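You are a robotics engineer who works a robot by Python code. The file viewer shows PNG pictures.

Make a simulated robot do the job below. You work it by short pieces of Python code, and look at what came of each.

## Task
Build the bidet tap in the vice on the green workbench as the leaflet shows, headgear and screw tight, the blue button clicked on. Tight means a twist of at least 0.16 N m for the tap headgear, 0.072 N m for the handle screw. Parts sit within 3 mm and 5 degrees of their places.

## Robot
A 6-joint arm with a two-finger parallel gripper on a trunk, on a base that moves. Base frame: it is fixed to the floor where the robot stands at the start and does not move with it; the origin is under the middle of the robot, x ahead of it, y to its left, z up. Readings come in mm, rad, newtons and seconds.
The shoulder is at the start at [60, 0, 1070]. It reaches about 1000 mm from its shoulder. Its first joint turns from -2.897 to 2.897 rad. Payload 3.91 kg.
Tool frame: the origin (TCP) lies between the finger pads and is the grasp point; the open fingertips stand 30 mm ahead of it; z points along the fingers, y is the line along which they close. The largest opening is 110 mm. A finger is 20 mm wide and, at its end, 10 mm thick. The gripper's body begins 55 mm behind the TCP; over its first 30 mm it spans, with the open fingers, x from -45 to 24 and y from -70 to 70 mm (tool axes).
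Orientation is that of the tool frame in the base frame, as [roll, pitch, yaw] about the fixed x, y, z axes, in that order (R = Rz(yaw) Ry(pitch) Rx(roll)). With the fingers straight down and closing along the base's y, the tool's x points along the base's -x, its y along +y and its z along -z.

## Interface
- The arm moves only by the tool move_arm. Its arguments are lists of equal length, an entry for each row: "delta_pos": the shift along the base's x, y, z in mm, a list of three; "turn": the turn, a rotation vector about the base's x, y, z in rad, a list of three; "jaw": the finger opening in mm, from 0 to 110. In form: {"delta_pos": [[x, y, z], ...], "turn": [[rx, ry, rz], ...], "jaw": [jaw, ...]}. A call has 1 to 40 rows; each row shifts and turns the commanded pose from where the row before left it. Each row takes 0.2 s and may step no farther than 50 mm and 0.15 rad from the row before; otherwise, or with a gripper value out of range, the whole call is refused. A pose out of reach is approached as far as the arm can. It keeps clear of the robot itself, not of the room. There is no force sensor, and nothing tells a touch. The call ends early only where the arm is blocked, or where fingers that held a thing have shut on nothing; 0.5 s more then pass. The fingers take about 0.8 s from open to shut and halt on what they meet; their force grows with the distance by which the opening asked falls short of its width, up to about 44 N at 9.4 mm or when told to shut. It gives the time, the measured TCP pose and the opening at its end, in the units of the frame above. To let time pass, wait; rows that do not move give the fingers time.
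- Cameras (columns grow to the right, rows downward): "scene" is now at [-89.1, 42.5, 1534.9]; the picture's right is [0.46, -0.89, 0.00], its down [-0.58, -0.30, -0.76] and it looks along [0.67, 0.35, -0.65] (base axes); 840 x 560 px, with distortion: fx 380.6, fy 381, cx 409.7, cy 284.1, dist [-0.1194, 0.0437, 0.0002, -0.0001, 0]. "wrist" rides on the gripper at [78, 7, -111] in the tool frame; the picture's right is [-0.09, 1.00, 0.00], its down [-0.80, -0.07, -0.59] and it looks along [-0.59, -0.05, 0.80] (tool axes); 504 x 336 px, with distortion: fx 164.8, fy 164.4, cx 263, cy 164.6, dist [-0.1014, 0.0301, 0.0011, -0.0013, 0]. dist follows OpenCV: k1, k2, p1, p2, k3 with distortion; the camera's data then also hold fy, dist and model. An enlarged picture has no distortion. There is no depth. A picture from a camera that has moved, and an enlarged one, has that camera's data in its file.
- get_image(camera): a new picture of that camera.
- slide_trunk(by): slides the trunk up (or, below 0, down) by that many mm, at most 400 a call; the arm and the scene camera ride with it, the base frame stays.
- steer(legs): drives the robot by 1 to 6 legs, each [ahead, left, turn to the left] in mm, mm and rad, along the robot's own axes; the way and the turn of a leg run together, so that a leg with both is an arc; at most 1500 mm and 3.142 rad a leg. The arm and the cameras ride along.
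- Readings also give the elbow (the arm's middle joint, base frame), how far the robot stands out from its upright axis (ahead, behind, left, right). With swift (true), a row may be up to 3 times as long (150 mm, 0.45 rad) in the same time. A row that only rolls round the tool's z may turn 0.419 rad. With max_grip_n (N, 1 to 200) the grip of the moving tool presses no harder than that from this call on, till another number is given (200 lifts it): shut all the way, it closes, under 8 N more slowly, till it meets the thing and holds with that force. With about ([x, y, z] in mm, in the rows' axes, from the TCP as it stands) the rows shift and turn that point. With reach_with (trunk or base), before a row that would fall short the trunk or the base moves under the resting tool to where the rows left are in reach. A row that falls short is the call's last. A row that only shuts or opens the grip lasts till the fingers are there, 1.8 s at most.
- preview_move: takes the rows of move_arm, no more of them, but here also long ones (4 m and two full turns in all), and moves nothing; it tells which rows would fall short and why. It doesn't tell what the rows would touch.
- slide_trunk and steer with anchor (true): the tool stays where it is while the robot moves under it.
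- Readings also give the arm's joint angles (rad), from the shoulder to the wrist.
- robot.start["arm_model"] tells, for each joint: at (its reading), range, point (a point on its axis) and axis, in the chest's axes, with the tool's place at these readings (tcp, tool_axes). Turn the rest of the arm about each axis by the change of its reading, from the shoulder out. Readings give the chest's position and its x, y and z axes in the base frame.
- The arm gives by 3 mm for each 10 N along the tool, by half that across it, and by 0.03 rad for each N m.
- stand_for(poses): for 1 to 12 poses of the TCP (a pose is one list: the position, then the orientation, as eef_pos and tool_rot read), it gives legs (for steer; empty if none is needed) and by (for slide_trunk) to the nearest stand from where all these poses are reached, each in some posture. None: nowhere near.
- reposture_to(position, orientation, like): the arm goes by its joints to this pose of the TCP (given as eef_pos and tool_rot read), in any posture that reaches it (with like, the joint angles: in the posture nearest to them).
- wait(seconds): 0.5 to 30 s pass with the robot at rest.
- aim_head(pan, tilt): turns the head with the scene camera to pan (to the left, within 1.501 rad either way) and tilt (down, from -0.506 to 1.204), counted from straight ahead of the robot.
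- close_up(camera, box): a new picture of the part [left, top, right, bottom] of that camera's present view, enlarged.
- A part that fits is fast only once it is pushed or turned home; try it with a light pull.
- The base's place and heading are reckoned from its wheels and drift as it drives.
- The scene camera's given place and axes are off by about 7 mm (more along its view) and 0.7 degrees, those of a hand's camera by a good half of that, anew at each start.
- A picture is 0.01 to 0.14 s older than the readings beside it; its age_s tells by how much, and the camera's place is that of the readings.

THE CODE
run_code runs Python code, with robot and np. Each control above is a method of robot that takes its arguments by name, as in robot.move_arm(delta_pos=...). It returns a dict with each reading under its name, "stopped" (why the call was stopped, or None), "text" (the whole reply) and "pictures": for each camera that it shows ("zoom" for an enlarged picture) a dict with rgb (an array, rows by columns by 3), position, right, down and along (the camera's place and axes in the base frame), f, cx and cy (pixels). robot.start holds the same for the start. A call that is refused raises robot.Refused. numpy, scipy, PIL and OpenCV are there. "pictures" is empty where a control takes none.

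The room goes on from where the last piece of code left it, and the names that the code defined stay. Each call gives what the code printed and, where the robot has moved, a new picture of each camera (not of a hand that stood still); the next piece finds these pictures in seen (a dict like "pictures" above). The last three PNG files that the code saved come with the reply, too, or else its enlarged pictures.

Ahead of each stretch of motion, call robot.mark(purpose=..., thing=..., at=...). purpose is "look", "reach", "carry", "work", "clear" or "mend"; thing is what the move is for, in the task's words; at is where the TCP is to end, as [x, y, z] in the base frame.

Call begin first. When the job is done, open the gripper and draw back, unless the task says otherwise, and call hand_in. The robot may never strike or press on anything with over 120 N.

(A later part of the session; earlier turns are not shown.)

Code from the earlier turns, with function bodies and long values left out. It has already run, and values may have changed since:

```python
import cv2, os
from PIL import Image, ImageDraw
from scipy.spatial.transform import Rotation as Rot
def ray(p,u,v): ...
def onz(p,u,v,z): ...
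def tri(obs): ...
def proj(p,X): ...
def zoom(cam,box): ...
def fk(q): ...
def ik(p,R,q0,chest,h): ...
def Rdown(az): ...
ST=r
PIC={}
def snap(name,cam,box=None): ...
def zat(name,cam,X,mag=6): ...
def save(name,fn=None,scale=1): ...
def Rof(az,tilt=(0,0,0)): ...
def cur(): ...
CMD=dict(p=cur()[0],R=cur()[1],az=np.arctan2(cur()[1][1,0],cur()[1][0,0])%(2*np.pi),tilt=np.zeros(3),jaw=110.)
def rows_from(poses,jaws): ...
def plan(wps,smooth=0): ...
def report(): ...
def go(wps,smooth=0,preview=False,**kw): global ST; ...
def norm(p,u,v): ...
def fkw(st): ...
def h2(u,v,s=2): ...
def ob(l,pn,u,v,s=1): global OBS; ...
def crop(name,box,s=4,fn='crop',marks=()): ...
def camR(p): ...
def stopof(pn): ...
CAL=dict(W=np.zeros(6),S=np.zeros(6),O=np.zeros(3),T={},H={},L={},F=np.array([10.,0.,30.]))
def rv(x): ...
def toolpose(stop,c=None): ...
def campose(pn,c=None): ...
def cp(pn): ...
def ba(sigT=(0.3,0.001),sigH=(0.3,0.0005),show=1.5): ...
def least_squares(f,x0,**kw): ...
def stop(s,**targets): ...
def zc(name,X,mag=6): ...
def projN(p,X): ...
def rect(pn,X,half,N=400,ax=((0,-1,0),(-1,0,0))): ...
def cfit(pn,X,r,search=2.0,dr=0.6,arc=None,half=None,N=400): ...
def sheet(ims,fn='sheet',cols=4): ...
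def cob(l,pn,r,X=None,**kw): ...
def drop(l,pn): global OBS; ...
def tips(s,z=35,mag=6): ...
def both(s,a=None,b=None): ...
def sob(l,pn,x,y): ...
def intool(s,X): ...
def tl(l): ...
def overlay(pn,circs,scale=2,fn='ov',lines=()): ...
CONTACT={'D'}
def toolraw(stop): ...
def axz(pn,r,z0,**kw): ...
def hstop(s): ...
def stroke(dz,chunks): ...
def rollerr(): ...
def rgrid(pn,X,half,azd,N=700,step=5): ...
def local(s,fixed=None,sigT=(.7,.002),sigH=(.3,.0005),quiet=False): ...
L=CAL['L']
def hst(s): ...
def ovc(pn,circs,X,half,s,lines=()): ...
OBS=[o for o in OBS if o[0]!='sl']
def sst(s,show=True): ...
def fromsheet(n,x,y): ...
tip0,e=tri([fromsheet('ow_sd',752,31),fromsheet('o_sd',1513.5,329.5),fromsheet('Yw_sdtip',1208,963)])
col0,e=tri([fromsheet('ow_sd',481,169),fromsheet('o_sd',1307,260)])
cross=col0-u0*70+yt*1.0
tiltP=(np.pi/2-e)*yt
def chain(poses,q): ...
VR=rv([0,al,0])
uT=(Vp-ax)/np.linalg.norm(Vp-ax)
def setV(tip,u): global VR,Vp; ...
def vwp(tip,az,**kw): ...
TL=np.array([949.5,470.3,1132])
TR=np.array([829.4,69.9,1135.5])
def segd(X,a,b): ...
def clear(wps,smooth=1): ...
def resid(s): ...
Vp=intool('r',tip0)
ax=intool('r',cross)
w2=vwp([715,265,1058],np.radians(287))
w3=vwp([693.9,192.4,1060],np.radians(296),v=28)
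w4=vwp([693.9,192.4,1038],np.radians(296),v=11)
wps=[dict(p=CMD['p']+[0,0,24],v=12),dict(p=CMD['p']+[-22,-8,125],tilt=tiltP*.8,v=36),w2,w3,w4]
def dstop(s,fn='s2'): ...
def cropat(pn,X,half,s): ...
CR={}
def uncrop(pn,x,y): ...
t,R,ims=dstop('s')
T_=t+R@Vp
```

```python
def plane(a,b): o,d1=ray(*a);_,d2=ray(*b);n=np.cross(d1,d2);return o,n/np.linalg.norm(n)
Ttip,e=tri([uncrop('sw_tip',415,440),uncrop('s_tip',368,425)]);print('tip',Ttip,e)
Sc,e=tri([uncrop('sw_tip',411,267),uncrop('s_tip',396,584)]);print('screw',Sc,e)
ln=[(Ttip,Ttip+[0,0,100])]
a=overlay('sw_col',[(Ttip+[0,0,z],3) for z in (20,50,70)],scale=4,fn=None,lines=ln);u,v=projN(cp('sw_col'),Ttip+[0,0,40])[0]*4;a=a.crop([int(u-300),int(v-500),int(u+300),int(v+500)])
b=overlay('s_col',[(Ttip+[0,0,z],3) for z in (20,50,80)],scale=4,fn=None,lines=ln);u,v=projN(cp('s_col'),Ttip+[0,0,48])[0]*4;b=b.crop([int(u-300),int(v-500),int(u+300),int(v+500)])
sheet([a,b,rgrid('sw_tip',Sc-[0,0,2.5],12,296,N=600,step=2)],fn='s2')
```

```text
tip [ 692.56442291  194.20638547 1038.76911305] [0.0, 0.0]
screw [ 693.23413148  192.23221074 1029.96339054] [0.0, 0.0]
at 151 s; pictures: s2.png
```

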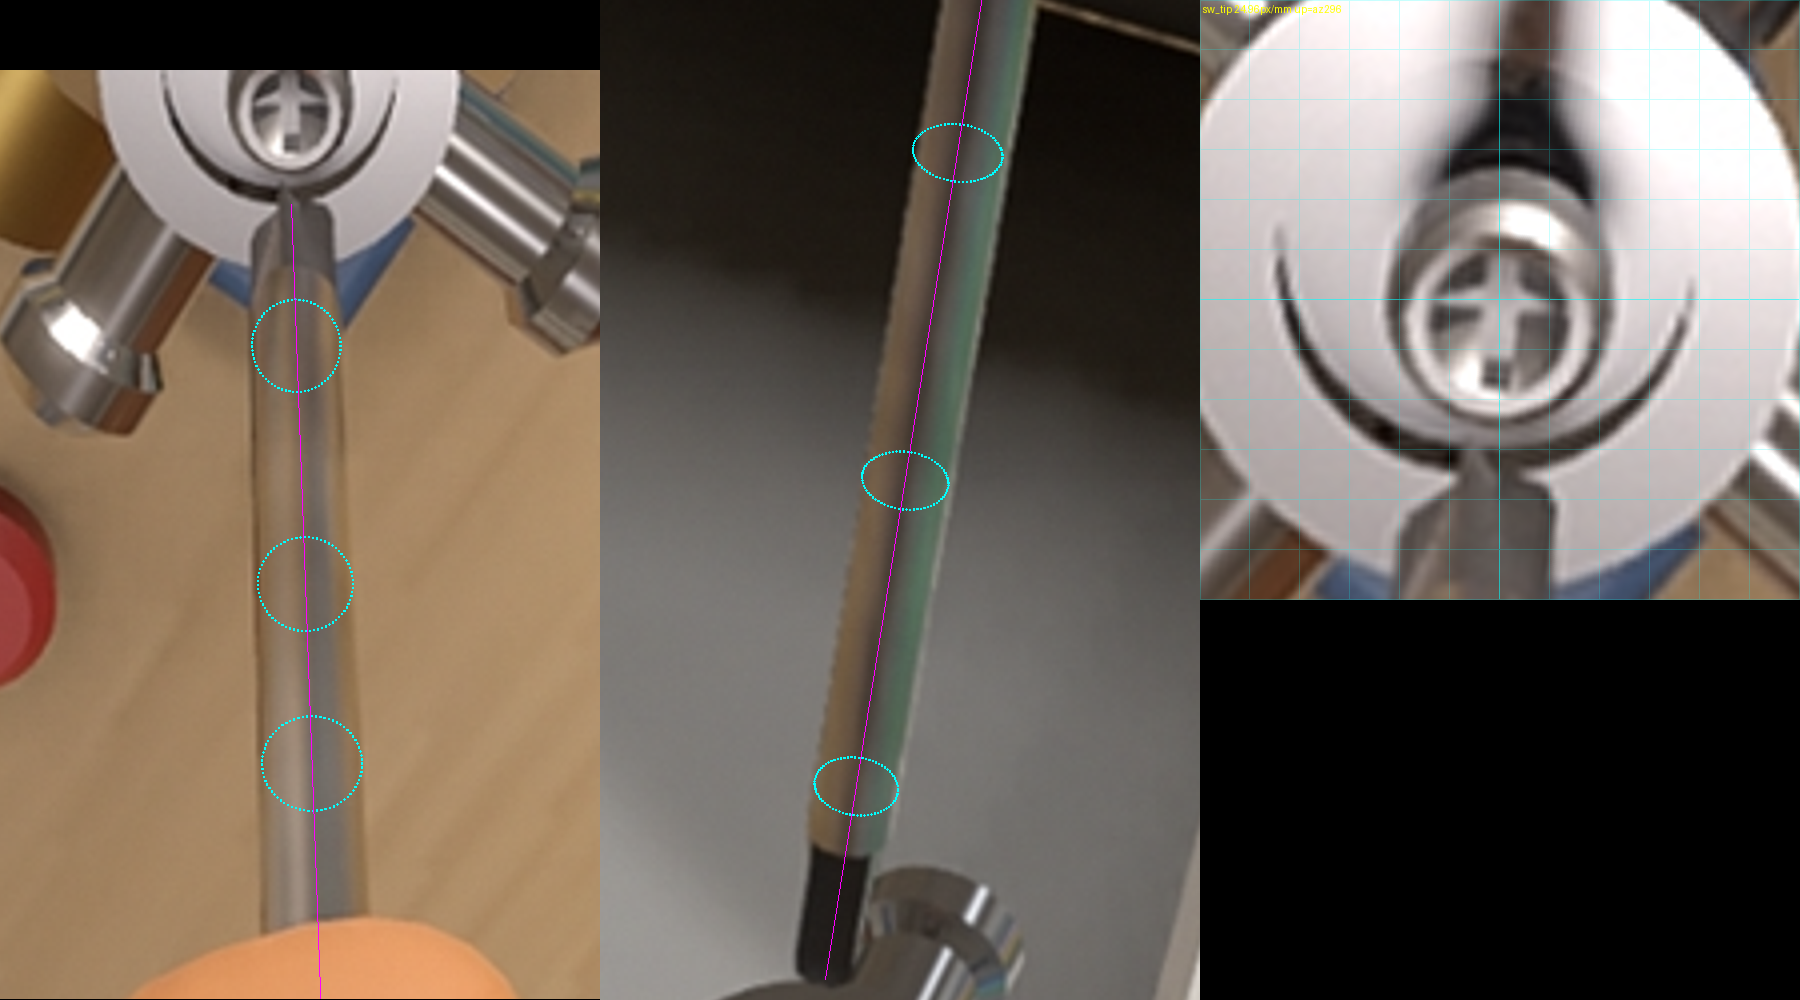

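```python
Ttip=np.array([692.6,194.05,1038.8]);setV(intool('s',Ttip),R.T@np.array([-.001,.002,-1.]))
def vcmd(): return CMD['p']+CMD['R']@Vp
dT=Ttip-vcmd();print(Vp,VR[:,2],'actual-cmd',dT)
Sc=np.array([693.3,192.25,1029.9])
def gov(segs,**kw):
    """segs: (tip, az_deg, rows)"""
    a=np.r_[vcmd(),CMD['az']];w=[]
    for tip,azd,n in segs:
        b=np.r_[tip,np.radians(azd)]
        for i in range(1,n+1):
            x=a+(b-a)*i/n;w.append(vwp(x[:3],x[3],w=9,v=200))
        a=b
    return go(w,**kw)
AXc=(Sc-dT)[:2]
robot.mark(purpose="work",thing="handle screw",at=vwp(np.r_[AXc,1024],np.radians(286))['p'].tolist())
gov([(np.r_[AXc,1029.7],287,3)])
def dview(s,fn='s2'):
    t,R,ims=dstop(s);T_=t+R@Vp;print('tip',T_.round(2),'minus screw xy',(T_-Sc)[:2].round(2),'minus cmd',(T_-vcmd()).round(2),'axis',(R@VR[:,2]).round(4))
    X=np.r_[Sc[:2],1031];cs=[(T_-R@VR[:,2]*20,3),(T_,.3),(Sc,3.55)]
    sheet([cropat(s+'w_tip',X,50,6),cropat(s+'_tip',X,50,6),ovc(s+'w_tip',cs,X+[0,0,5],300,5),ovc(s+'_tip',cs,X+[0,0,5],300,5)],fn=fn,cols=2);return T_
T_=dview('t')
```

```text
[ 53.56936281  -1.68827736 187.63442635] [ 0.32258008 -0.00999325  0.94648942] actual-cmd [-0.7442084   0.6066792   1.45241919]
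t 152.1 stopped None | tcp [ 695.2  182.9 1223.9] err [-1.96  0.58 -0.69] roterr [0.0043 0.0014 0.0035] gap 32.4 
  q [1.429, 0.546, 0.0, 0.965, 0.253, 1.848, -2.236] chest [211.1, 342.5, 1068.5]
tool by camera [ 696.11  182.52 1224.35] minus cmd [-1.05  0.19 -0.24] [0.0032 0.0013 0.0023] fk [-0.63 -0.13 -1.75]
local t cost 0.25 {} tool-cmd [-1.21  0.21 -0.22]
tip [ 692.5   192.47 1029.51] minus screw xy [-0.8   0.22] minus cmd [-1.55  0.83 -0.19] axis [-0.0016  0.0032 -1.    ]
at 152 s; pictures: scene, wrist, s2.png
```

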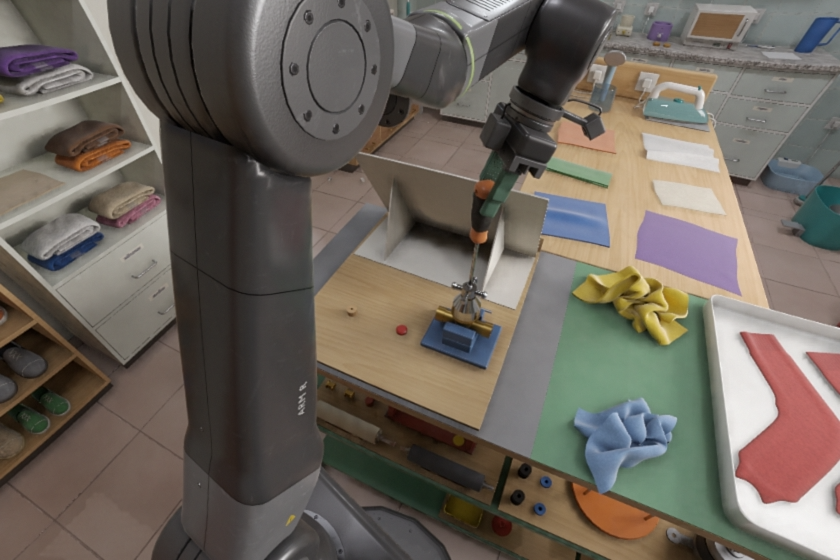

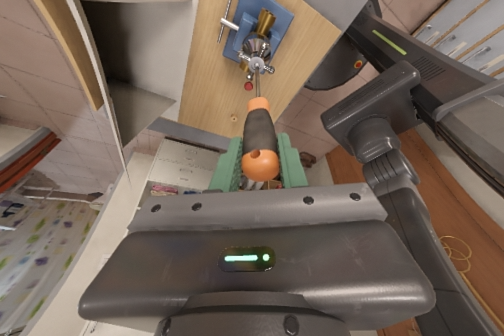

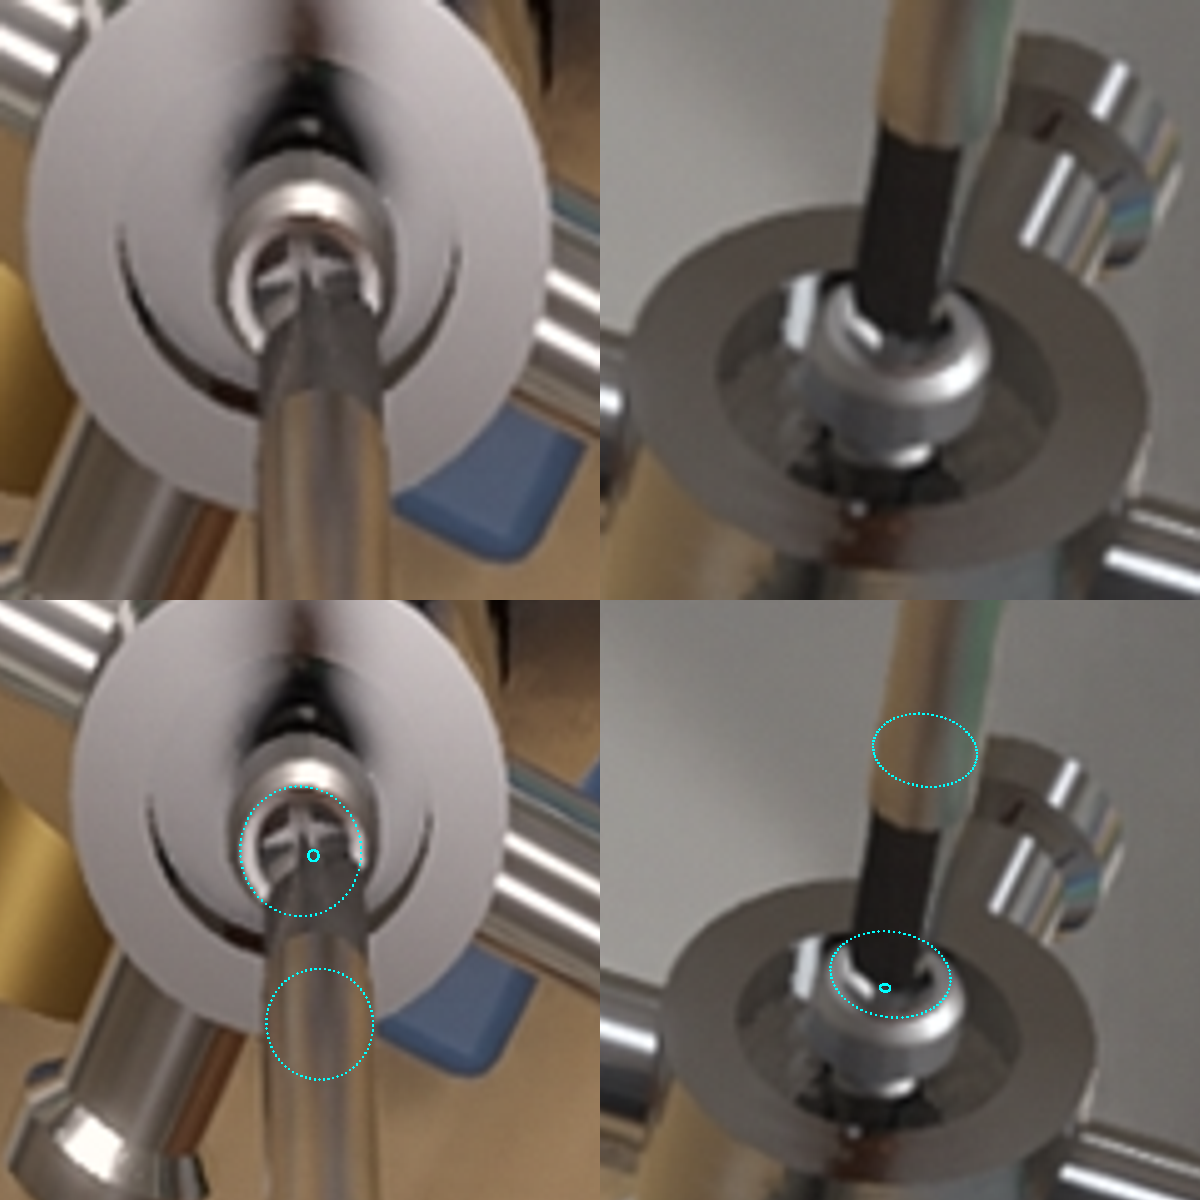

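```python
gov([(np.r_[694.5,191.7,1024.0],287,3)])
AXc=np.array([694.3,192.0])
T_=dview('u','s1')
gov([(np.r_[AXc,1023.8],197,11)])
T_=dview('v')
```

```text
t 152.9 stopped None | tcp [ 696.5  182.9 1220.7] err [-1.12  0.52  1.81] roterr [0.0052 0.0056 0.0038] gap 32.4 
  q [1.428, 0.553, 0.0, 0.965, 0.251, 1.845, -2.236] chest [210.9, 342.5, 1068.6]
tool by camera [ 696.54  181.12 1220.38] minus cmd [-1.08 -1.26  1.48] [0.0031 0.0063 0.0058] fk [ 0.32  0.67 -1.13]
local u cost 1.31 {} tool-cmd [-0.43 -0.26  1.85]
tip [ 693.01  192.38 1025.92] minus screw xy [-0.29  0.13] minus cmd [-1.49  0.68  1.92] axis [-0.0052  0.0049 -1.    ]
t 155.5 stopped None | tcp [ 683.3  188.6 1221.3] err [-1.68 -0.28  2.61] roterr [-0.0007 -0.0008 -0.001 ] gap 32.4 
  q [1.414, 0.302, 0.0, 1.314, 0.222, 1.276, -0.724] chest [209.4, 342.9, 1069.8]
tool by camera [ 682.68  188.16 1219.19] minus cmd [-2.3  -0.72  0.5 ] [-0.0015 -0.0015 -0.0015] fk [ 0.94 -0.32  1.39]
local v cost 2.08 {} tool-cmd [-1.1   0.28  1.12]
tip [ 693.92  192.32 1024.96] minus screw xy [0.62 0.07] minus cmd [-0.38  0.32  1.16] axis [ 0.0037  0.0003 -1.    ]
at 156 s; pictures: scene, wrist, s1.png, s2.png
```

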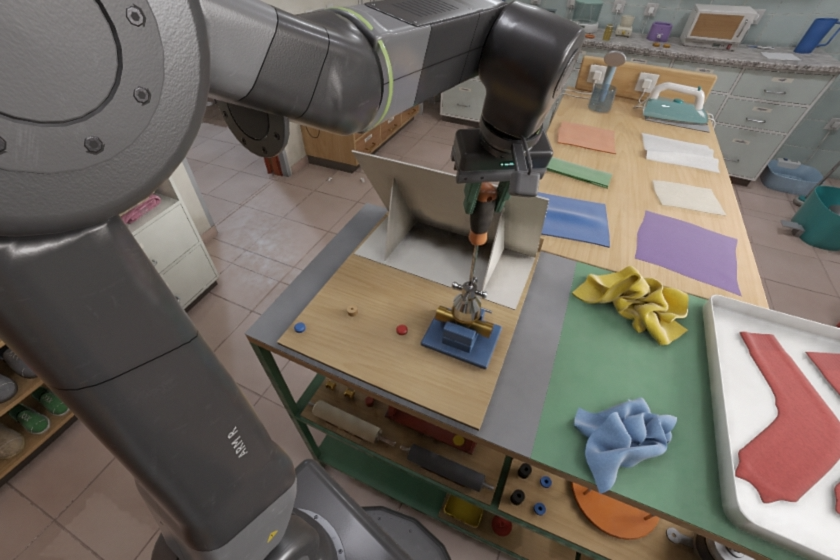

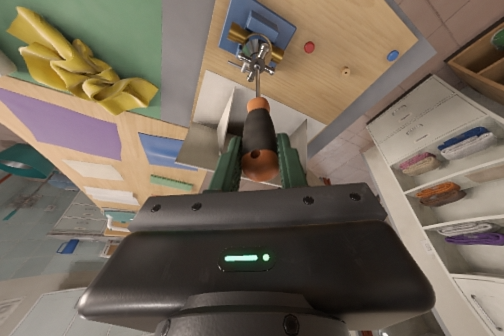

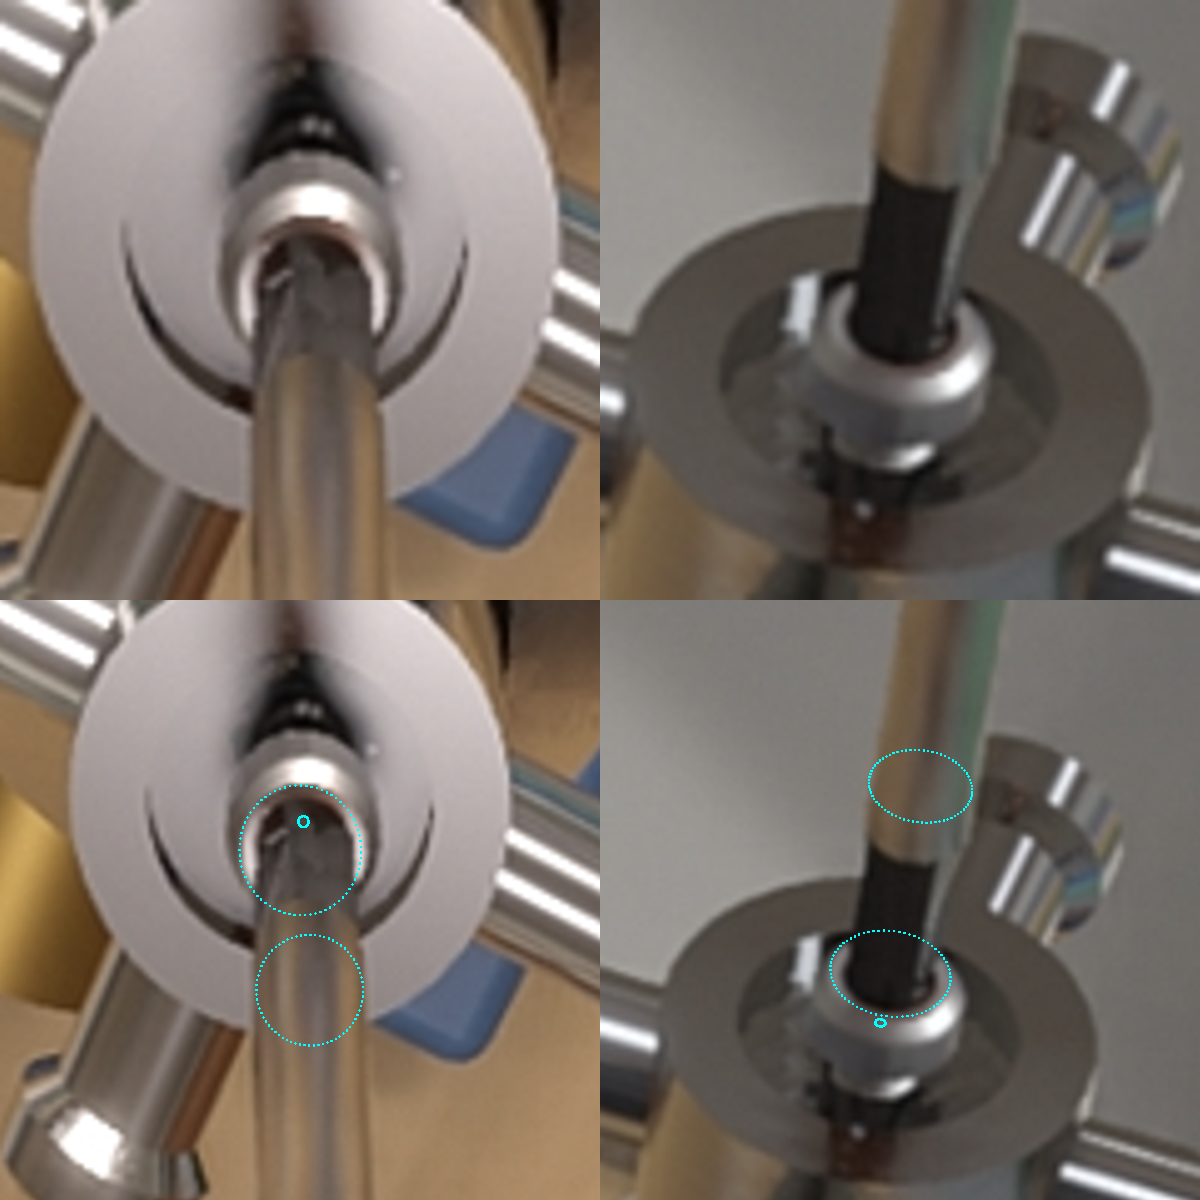

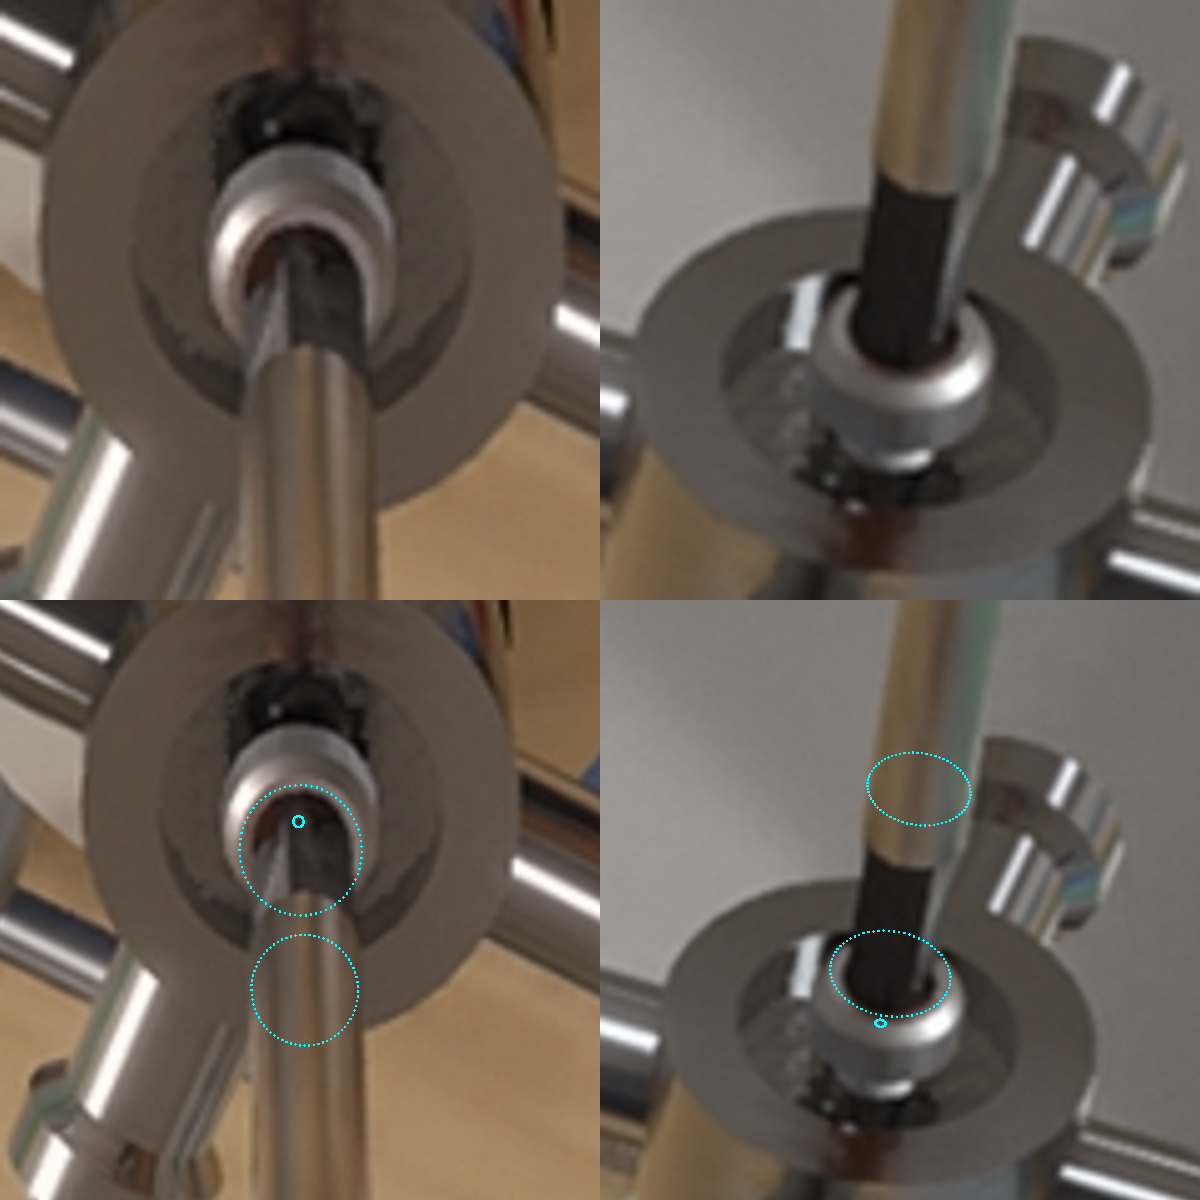

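```python
def vrect(pn):
    o=campose(pn)[0];d=Sc[:2]-o[:2];d/=np.linalg.norm(d);return rect(pn,Sc,20,401,((d[1],-d[0],0),(0,0,-1))).astype(np.float32)
def tm(A_,B_,box,m=60):
    x0,y0,x1,y1=box;r_=cv2.matchTemplate(B_[y0-20:y1+m,x0-15:x1+15],A_[y0:y1,x0:x1],cv2.TM_CCOEFF_NORMED);_,mx,_,(x,y)=cv2.minMaxLoc(r_);return (x-15)/10,(y-20)/10,round(mx,2)
def sunk(s):
    A_,B_=vrect('u_tip'),vrect(s+'_tip');a=tm(A_,B_,(168,222,236,262));h=tm(A_,B_,(300,260,380,340),20)
    print(s,'head',a,'hub',h,'sunk',round(a[1]-h[1],2));return a[1]-h[1]
sunk('v')
gov([(np.r_[AXc,1022.6],0,24)])
T_=dview('x');sunk('x')
sheet([Image.fromarray(vrect(s+'_tip').astype(np.uint8)) for s in 'uvx'],fn='s1')
```

```text
v head (-0.1, 0.3, 0.99) hub (0.0, 0.0, 0.97) sunk 0.3
t 160.7 stopped None | tcp [ 702.8  192.5 1220. ] err [-1.32  0.24  2.51] roterr [ 0.001   0.0075 -0.0039] gap 32.4 
  q [1.269, 0.597, 0.0, 0.962, -0.093, 1.904, 2.882] chest [210.6, 343.7, 1069.4]
tool by camera [ 703.78  192.71 1219.4 ] minus cmd [-0.34  0.45  1.91] [ 0.0002  0.0066 -0.0036] fk [-1.17 -0.53 -0.26]
local x cost 0.58 {} tool-cmd [-0.64  0.53  2.04]
tip [ 692.28  192.62 1024.71] minus screw xy [-1.02  0.37] minus cmd [-2.02  0.62  2.11] axis [-0.0071  0.0003 -1.    ]
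x head (-0.1, 0.7, 0.99) hub (-0.1, 0.0, 0.65) sunk 0.7
at 161 s; pictures: scene, wrist, s2.png, s1.png
```

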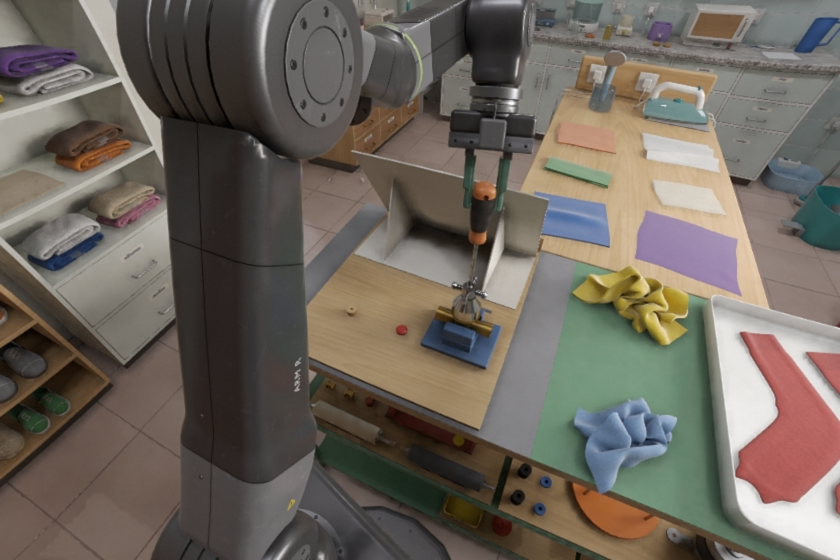

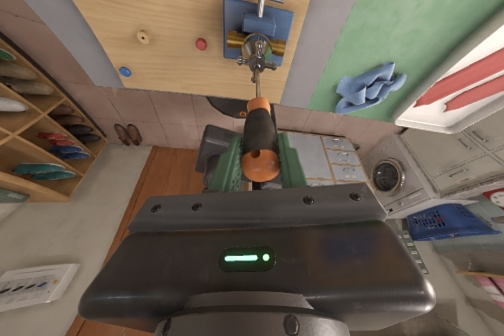

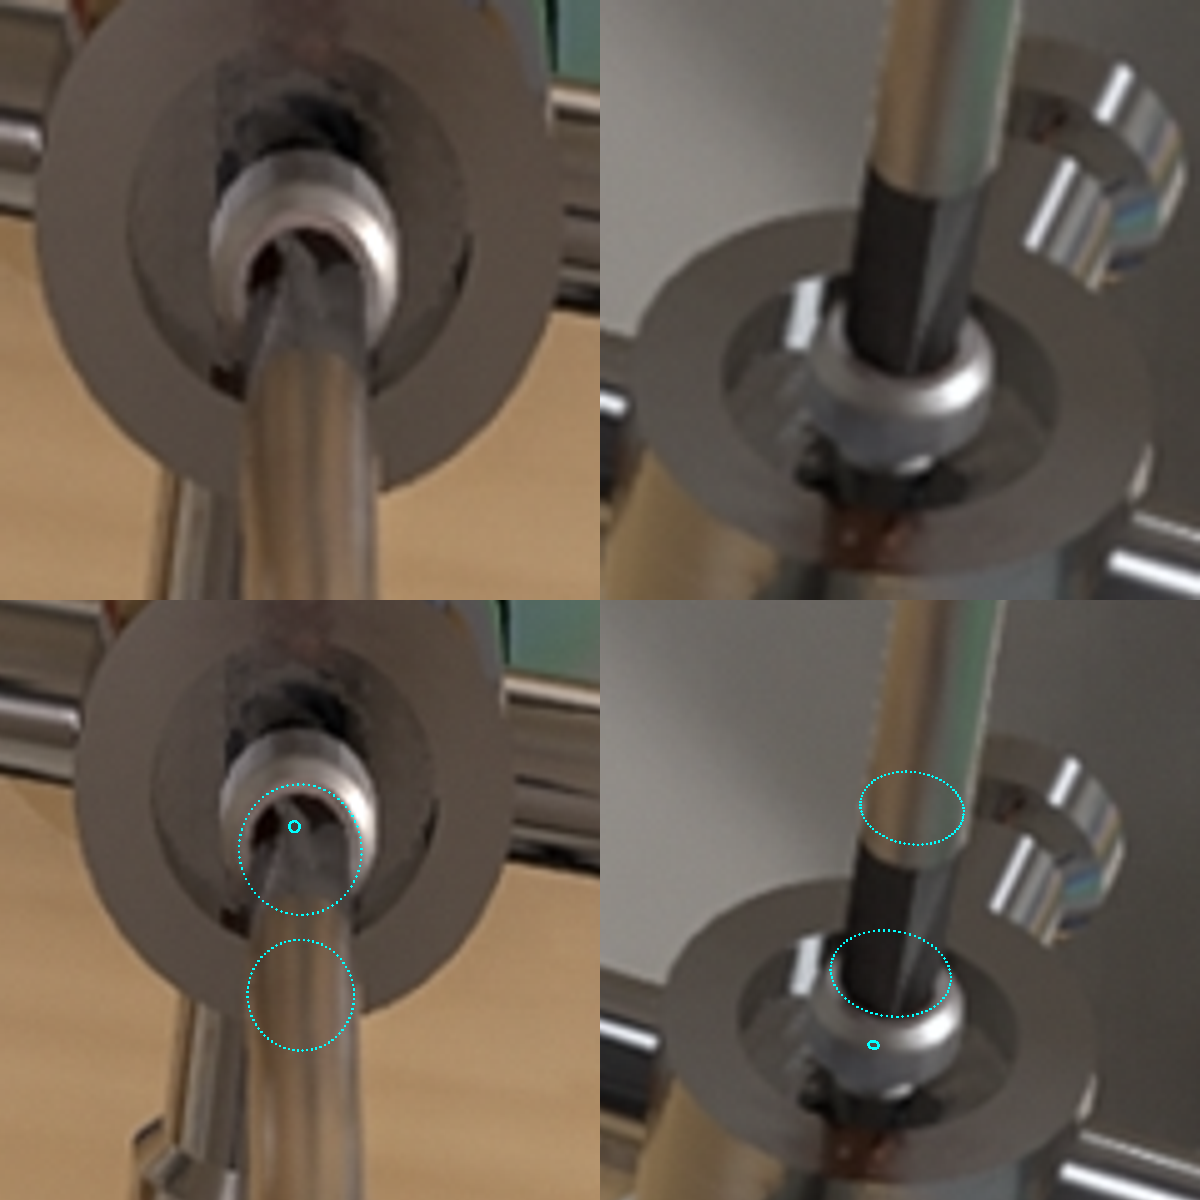

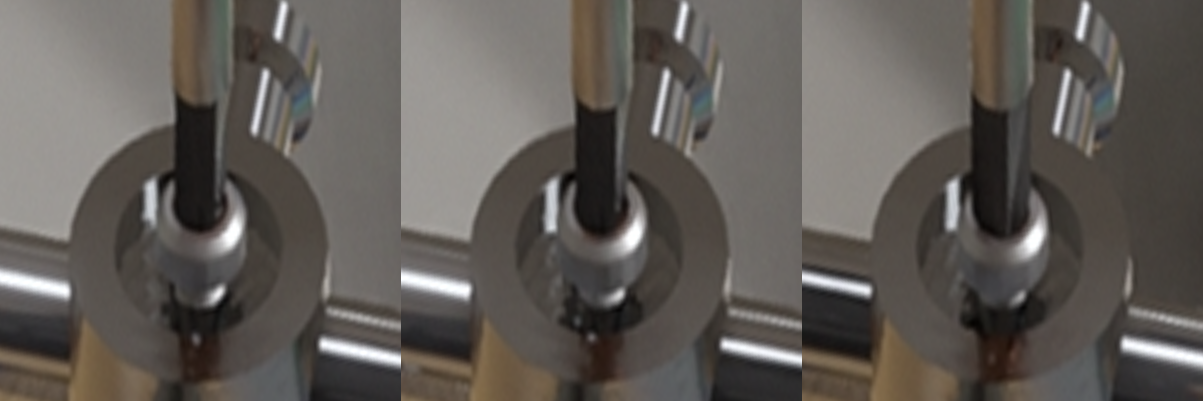

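```python
SUNK=0.7
def back(s,azd=273):
    zt=1029.9-SUNK
    gov([(np.r_[AXc,zt+3.5],np.degrees(CMD['az'])+1,3),(np.r_[AXc,zt+3.5],azd-8,32),(np.r_[694.6,191.7,zt+1.2],azd,2)])
    T_=dview(s,'s1');return T_
T_=back('ya')
```

```text
t 168.4 stopped None | tcp [ 694.9  181.4 1226. ] err [-0.47 -0.5   0.71] roterr [ 0.0105  0.0015 -0.0018] gap 32.4 
  q [1.454, 0.517, 0.0, 0.997, 0.3, 1.787, -2.009] chest [211.0, 343.5, 1069.4]
tool by camera [ 695.16  180.9  1226.48] minus cmd [-0.22 -1.    1.18] [ 0.01    0.0007 -0.0033] fk [-0.58  0.84 -1.56]
local ya cost 0.27 {} tool-cmd [-0.21 -0.85  1.25]
tip [ 694.29  192.86 1031.76] minus screw xy [0.99 0.61] minus cmd [-0.31  1.16  1.36] axis [-0.0007  0.0103 -0.9999]
at 168 s; pictures: scene, wrist, s1.png
```

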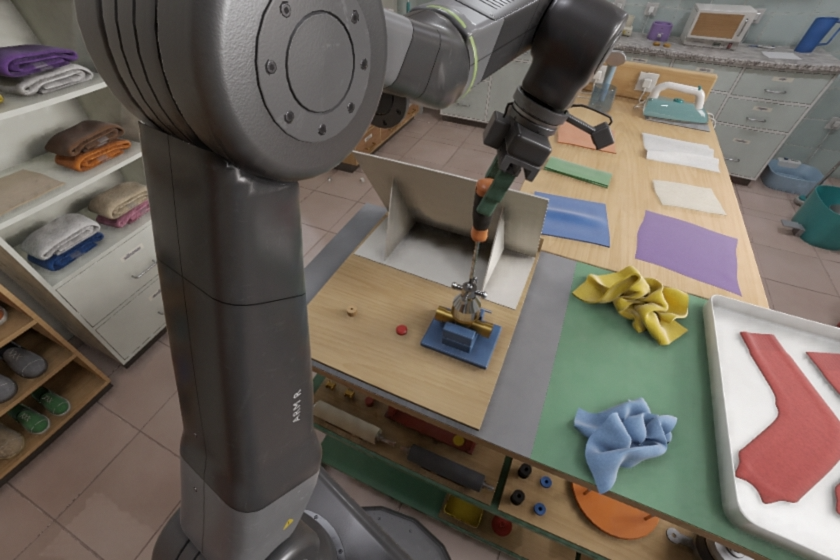

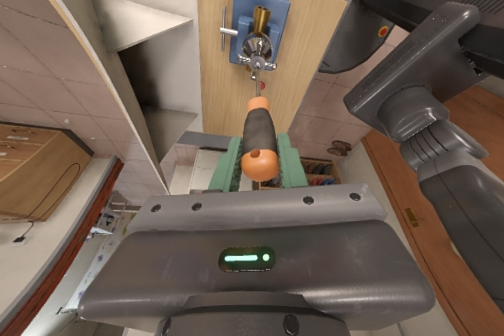

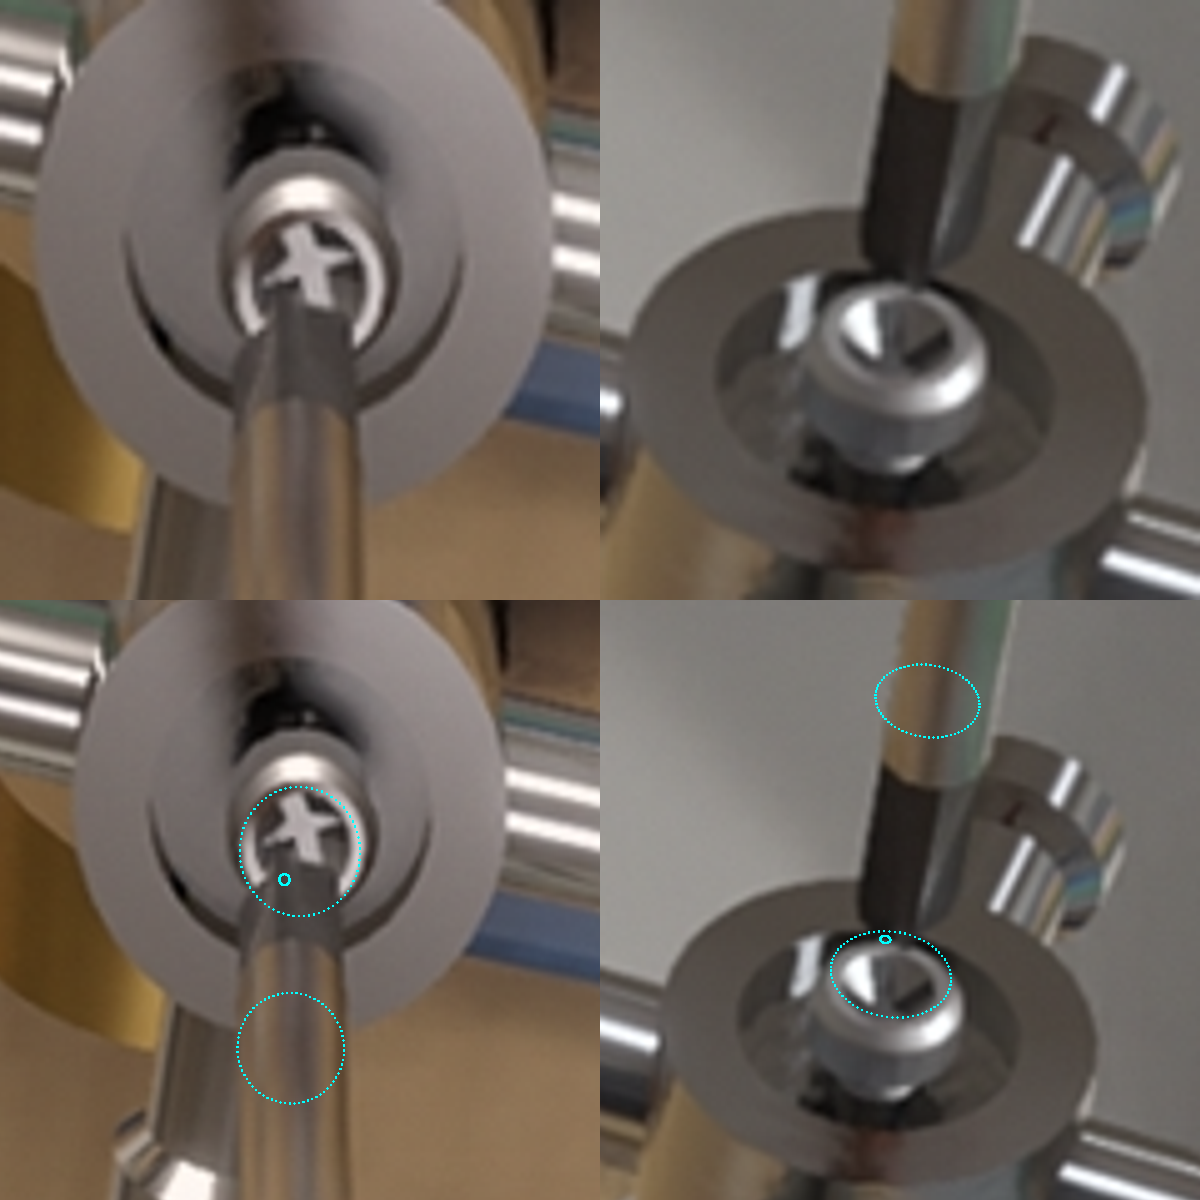

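```python
def fwd(s,az1=0,xy=(694.2,191.7),press=7.0):
    global SUNK
    zt=1029.9-SUNK;a0=np.degrees(CMD['az']);n=int(np.ceil(np.radians(a0-az1)/.147))
    gov([(np.r_[xy,zt-2],a0,2),(np.r_[xy,zt-press+.7],a0,2),(np.r_[AXc,zt-press-.8*(a0-az1)/360],az1,n)])
    dview(s,'s2');SUNK=sunk(s)
def back(s,azd=273):
    zt=1029.9-SUNK;a0=np.degrees(CMD['az'])
    gov([(np.r_[AXc,zt+3.5],a0+1,3),(np.r_[AXc,zt+3.5],azd-8,int(np.ceil(np.radians(azd-9-a0)/.147))),(np.r_[694.2,191.7,zt+1.2],azd,2)])
    return dview(s,'s1')
fwd('xb');T_=back('yb')
```

```text
t 176.2 stopped None | tcp [ 703.4  192.4 1218.5] err [-0.72  0.14  2.02] roterr [ 0.0019  0.0115 -0.0042] gap 32.4 
  q [1.267, 0.599, 0.0, 0.96, -0.094, 1.909, 2.883] chest [210.9, 343.8, 1069.4]
tool by camera [ 703.93  192.71 1219.13] minus cmd [-0.2   0.45  2.64] [ 0.0001  0.0123 -0.0037] fk [-0.82  0.41 -0.12]
local xb cost 0.52 {} tool-cmd [-0.28  0.66  2.69]
tip [ 691.6   192.8  1024.42] minus screw xy [-1.7   0.55] minus cmd [-2.7   0.8   2.82] axis [-0.0124  0.0005 -0.9999]
xb head (0.0, 1.2, 0.99) hub (-0.1, 0.0, 0.63) sunk 1.2
t 184.0 stopped None | tcp [ 694.1  180.8 1227.3] err [-0.87 -1.1   2.51] roterr [ 0.0067 -0.0034  0.0006] gap 32.4 
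  q [1.454, 0.513, 0.0, 1.0, 0.298, 1.785, -2.014] chest [210.9, 343.6, 1069.4]
tool by camera [ 694.02  181.37 1227.16] minus cmd [-0.95 -0.53  2.37] [ 0.0071 -0.0025  0.0011] fk [-0.59  0.52 -1.24]
local yb cost 0.2 {} tool-cmd [-0.85 -0.57  2.35]
tip [ 693.85  192.5  1032.32] minus screw xy [0.55 0.25] minus cmd [-0.35  0.8   2.42] axis [ 0.0027  0.007  -1.    ]
at 184 s; pictures: scene, wrist, s2.png, s1.png
```

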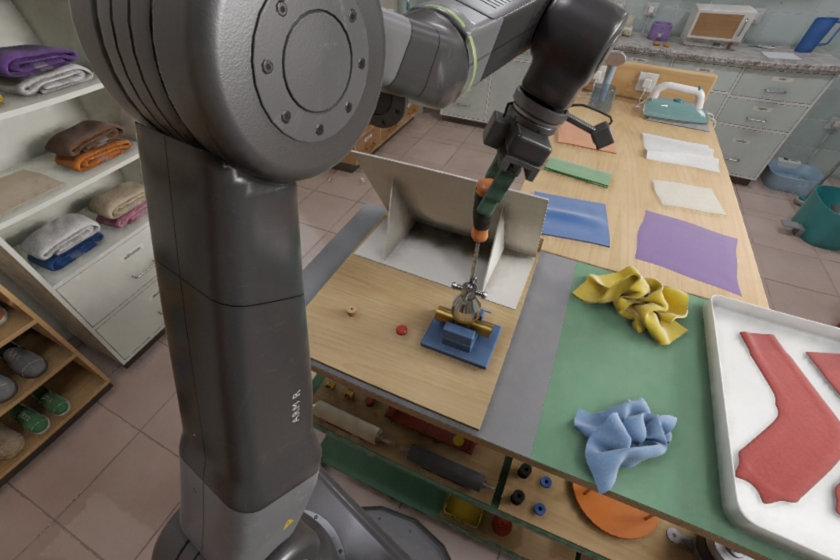

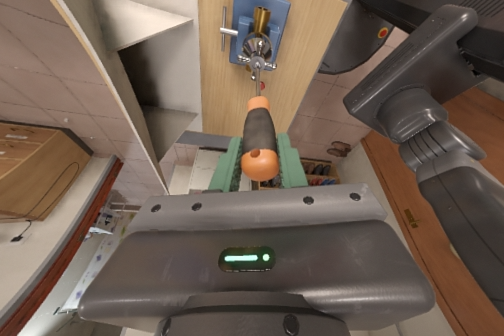

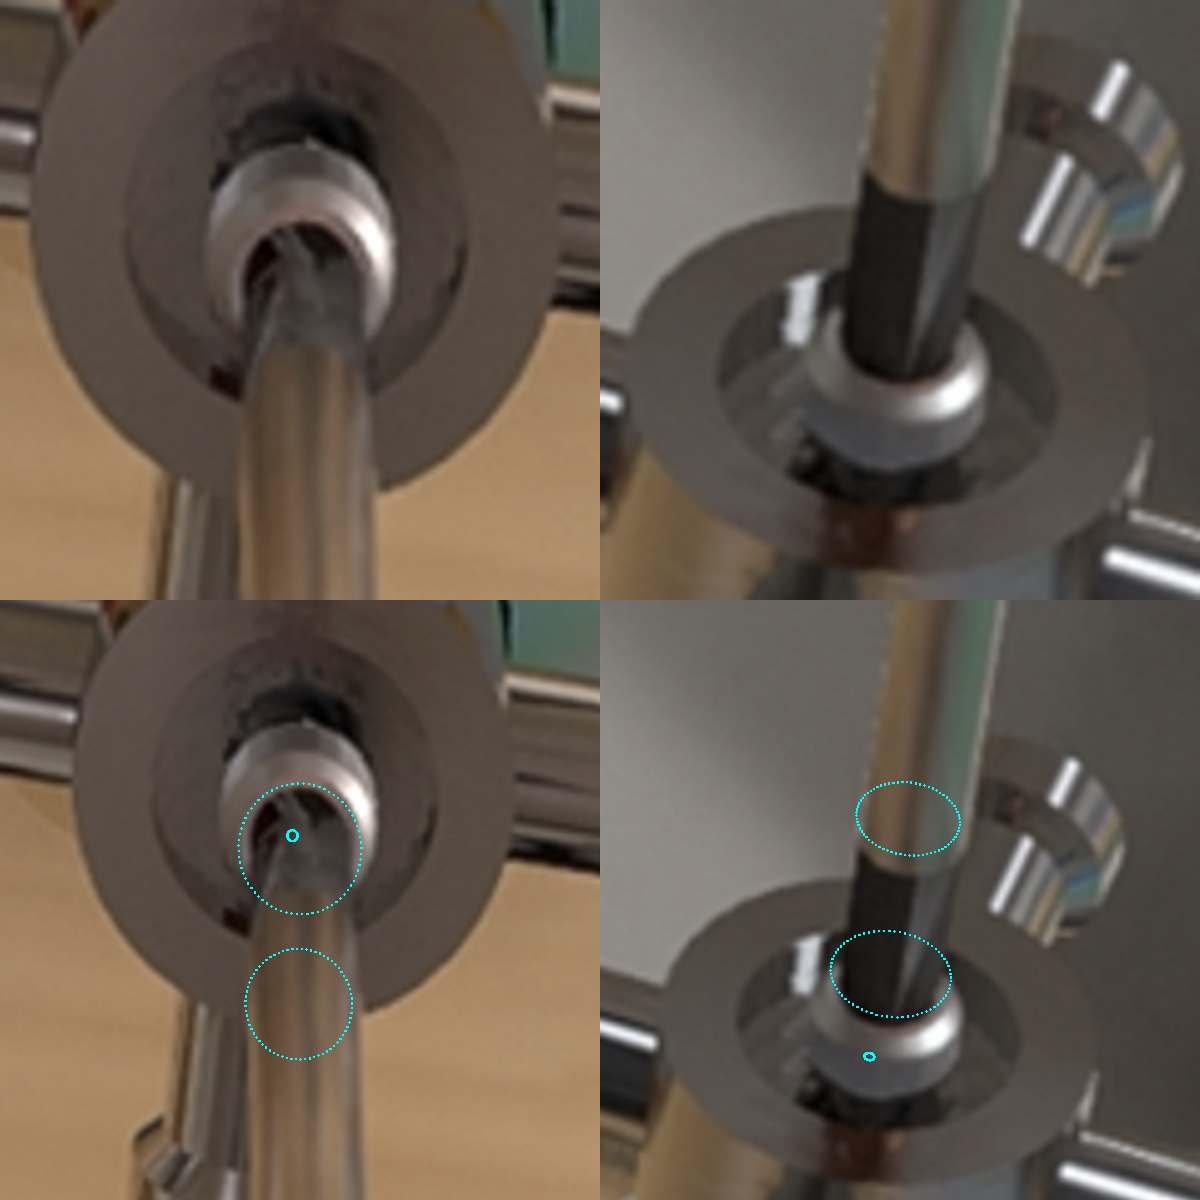

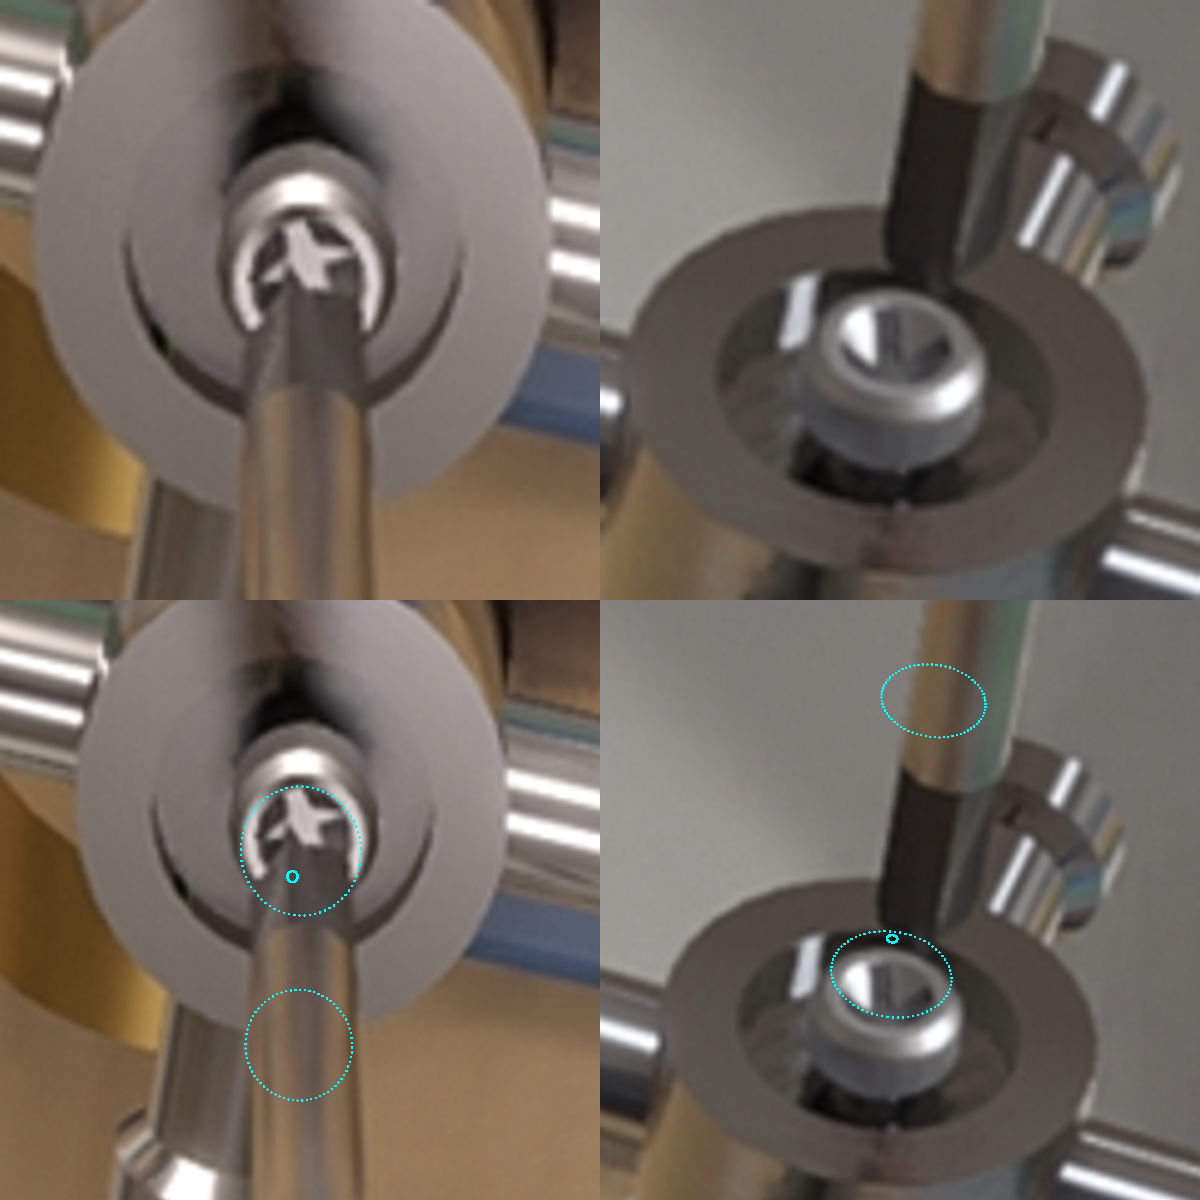

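```python
def shaft(s):
    """shaft centre line in the scene picture by matching with stop 's'"""
    zc(s+'_col',np.r_[Sc[:2],1090])
    return s+'_col'
def retip(s,wxy,sxy,show=True):
    Tt,e=tri([uncrop(s+'w_tip',*wxy),uncrop(s+'_tip',*sxy)]);v=intool(s,Tt);print('tip',Tt.round(2),e,'in tool',v.round(2),'was',Vp.round(2));return Tt,v
piv=Vp-VR[:,2]*180
Tt,v=retip('yb',(300.6,302.5),(334,286))
t,R=toolpose('yb');u_=(v-piv)/np.linalg.norm(v-piv);print(np.linalg.norm(v-piv),u_)
pn=shaft('yb');U=R@u_
b=overlay(pn,[(Tt-U*z,3) for z in (20,50,80)],scale=4,fn=None,lines=[(Tt,Tt-U*100)]);u,v_=projN(cp(pn),Tt+[0,0,48])[0]*4;b.crop([int(u-300),int(v_-500),int(u+300),int(v_+500)]).save('s1.png')
sheet([Image.fromarray(PIC[n]['rgb']).crop((215,40,305,190)).resize((540,900),Image.BICUBIC) for n in ('sw','yaw','ybw')],fn='s2')
```

```text
tip [ 693.35  191.05 1032.71] [0.17, 0.17] in tool [ 54.79  -1.11 186.81] was [ 53.57  -1.69 187.63]
179.61254956971516 [ 0.33007295 -0.0067881   0.94393102]
at 184 s; pictures: s1.png, s2.png
```

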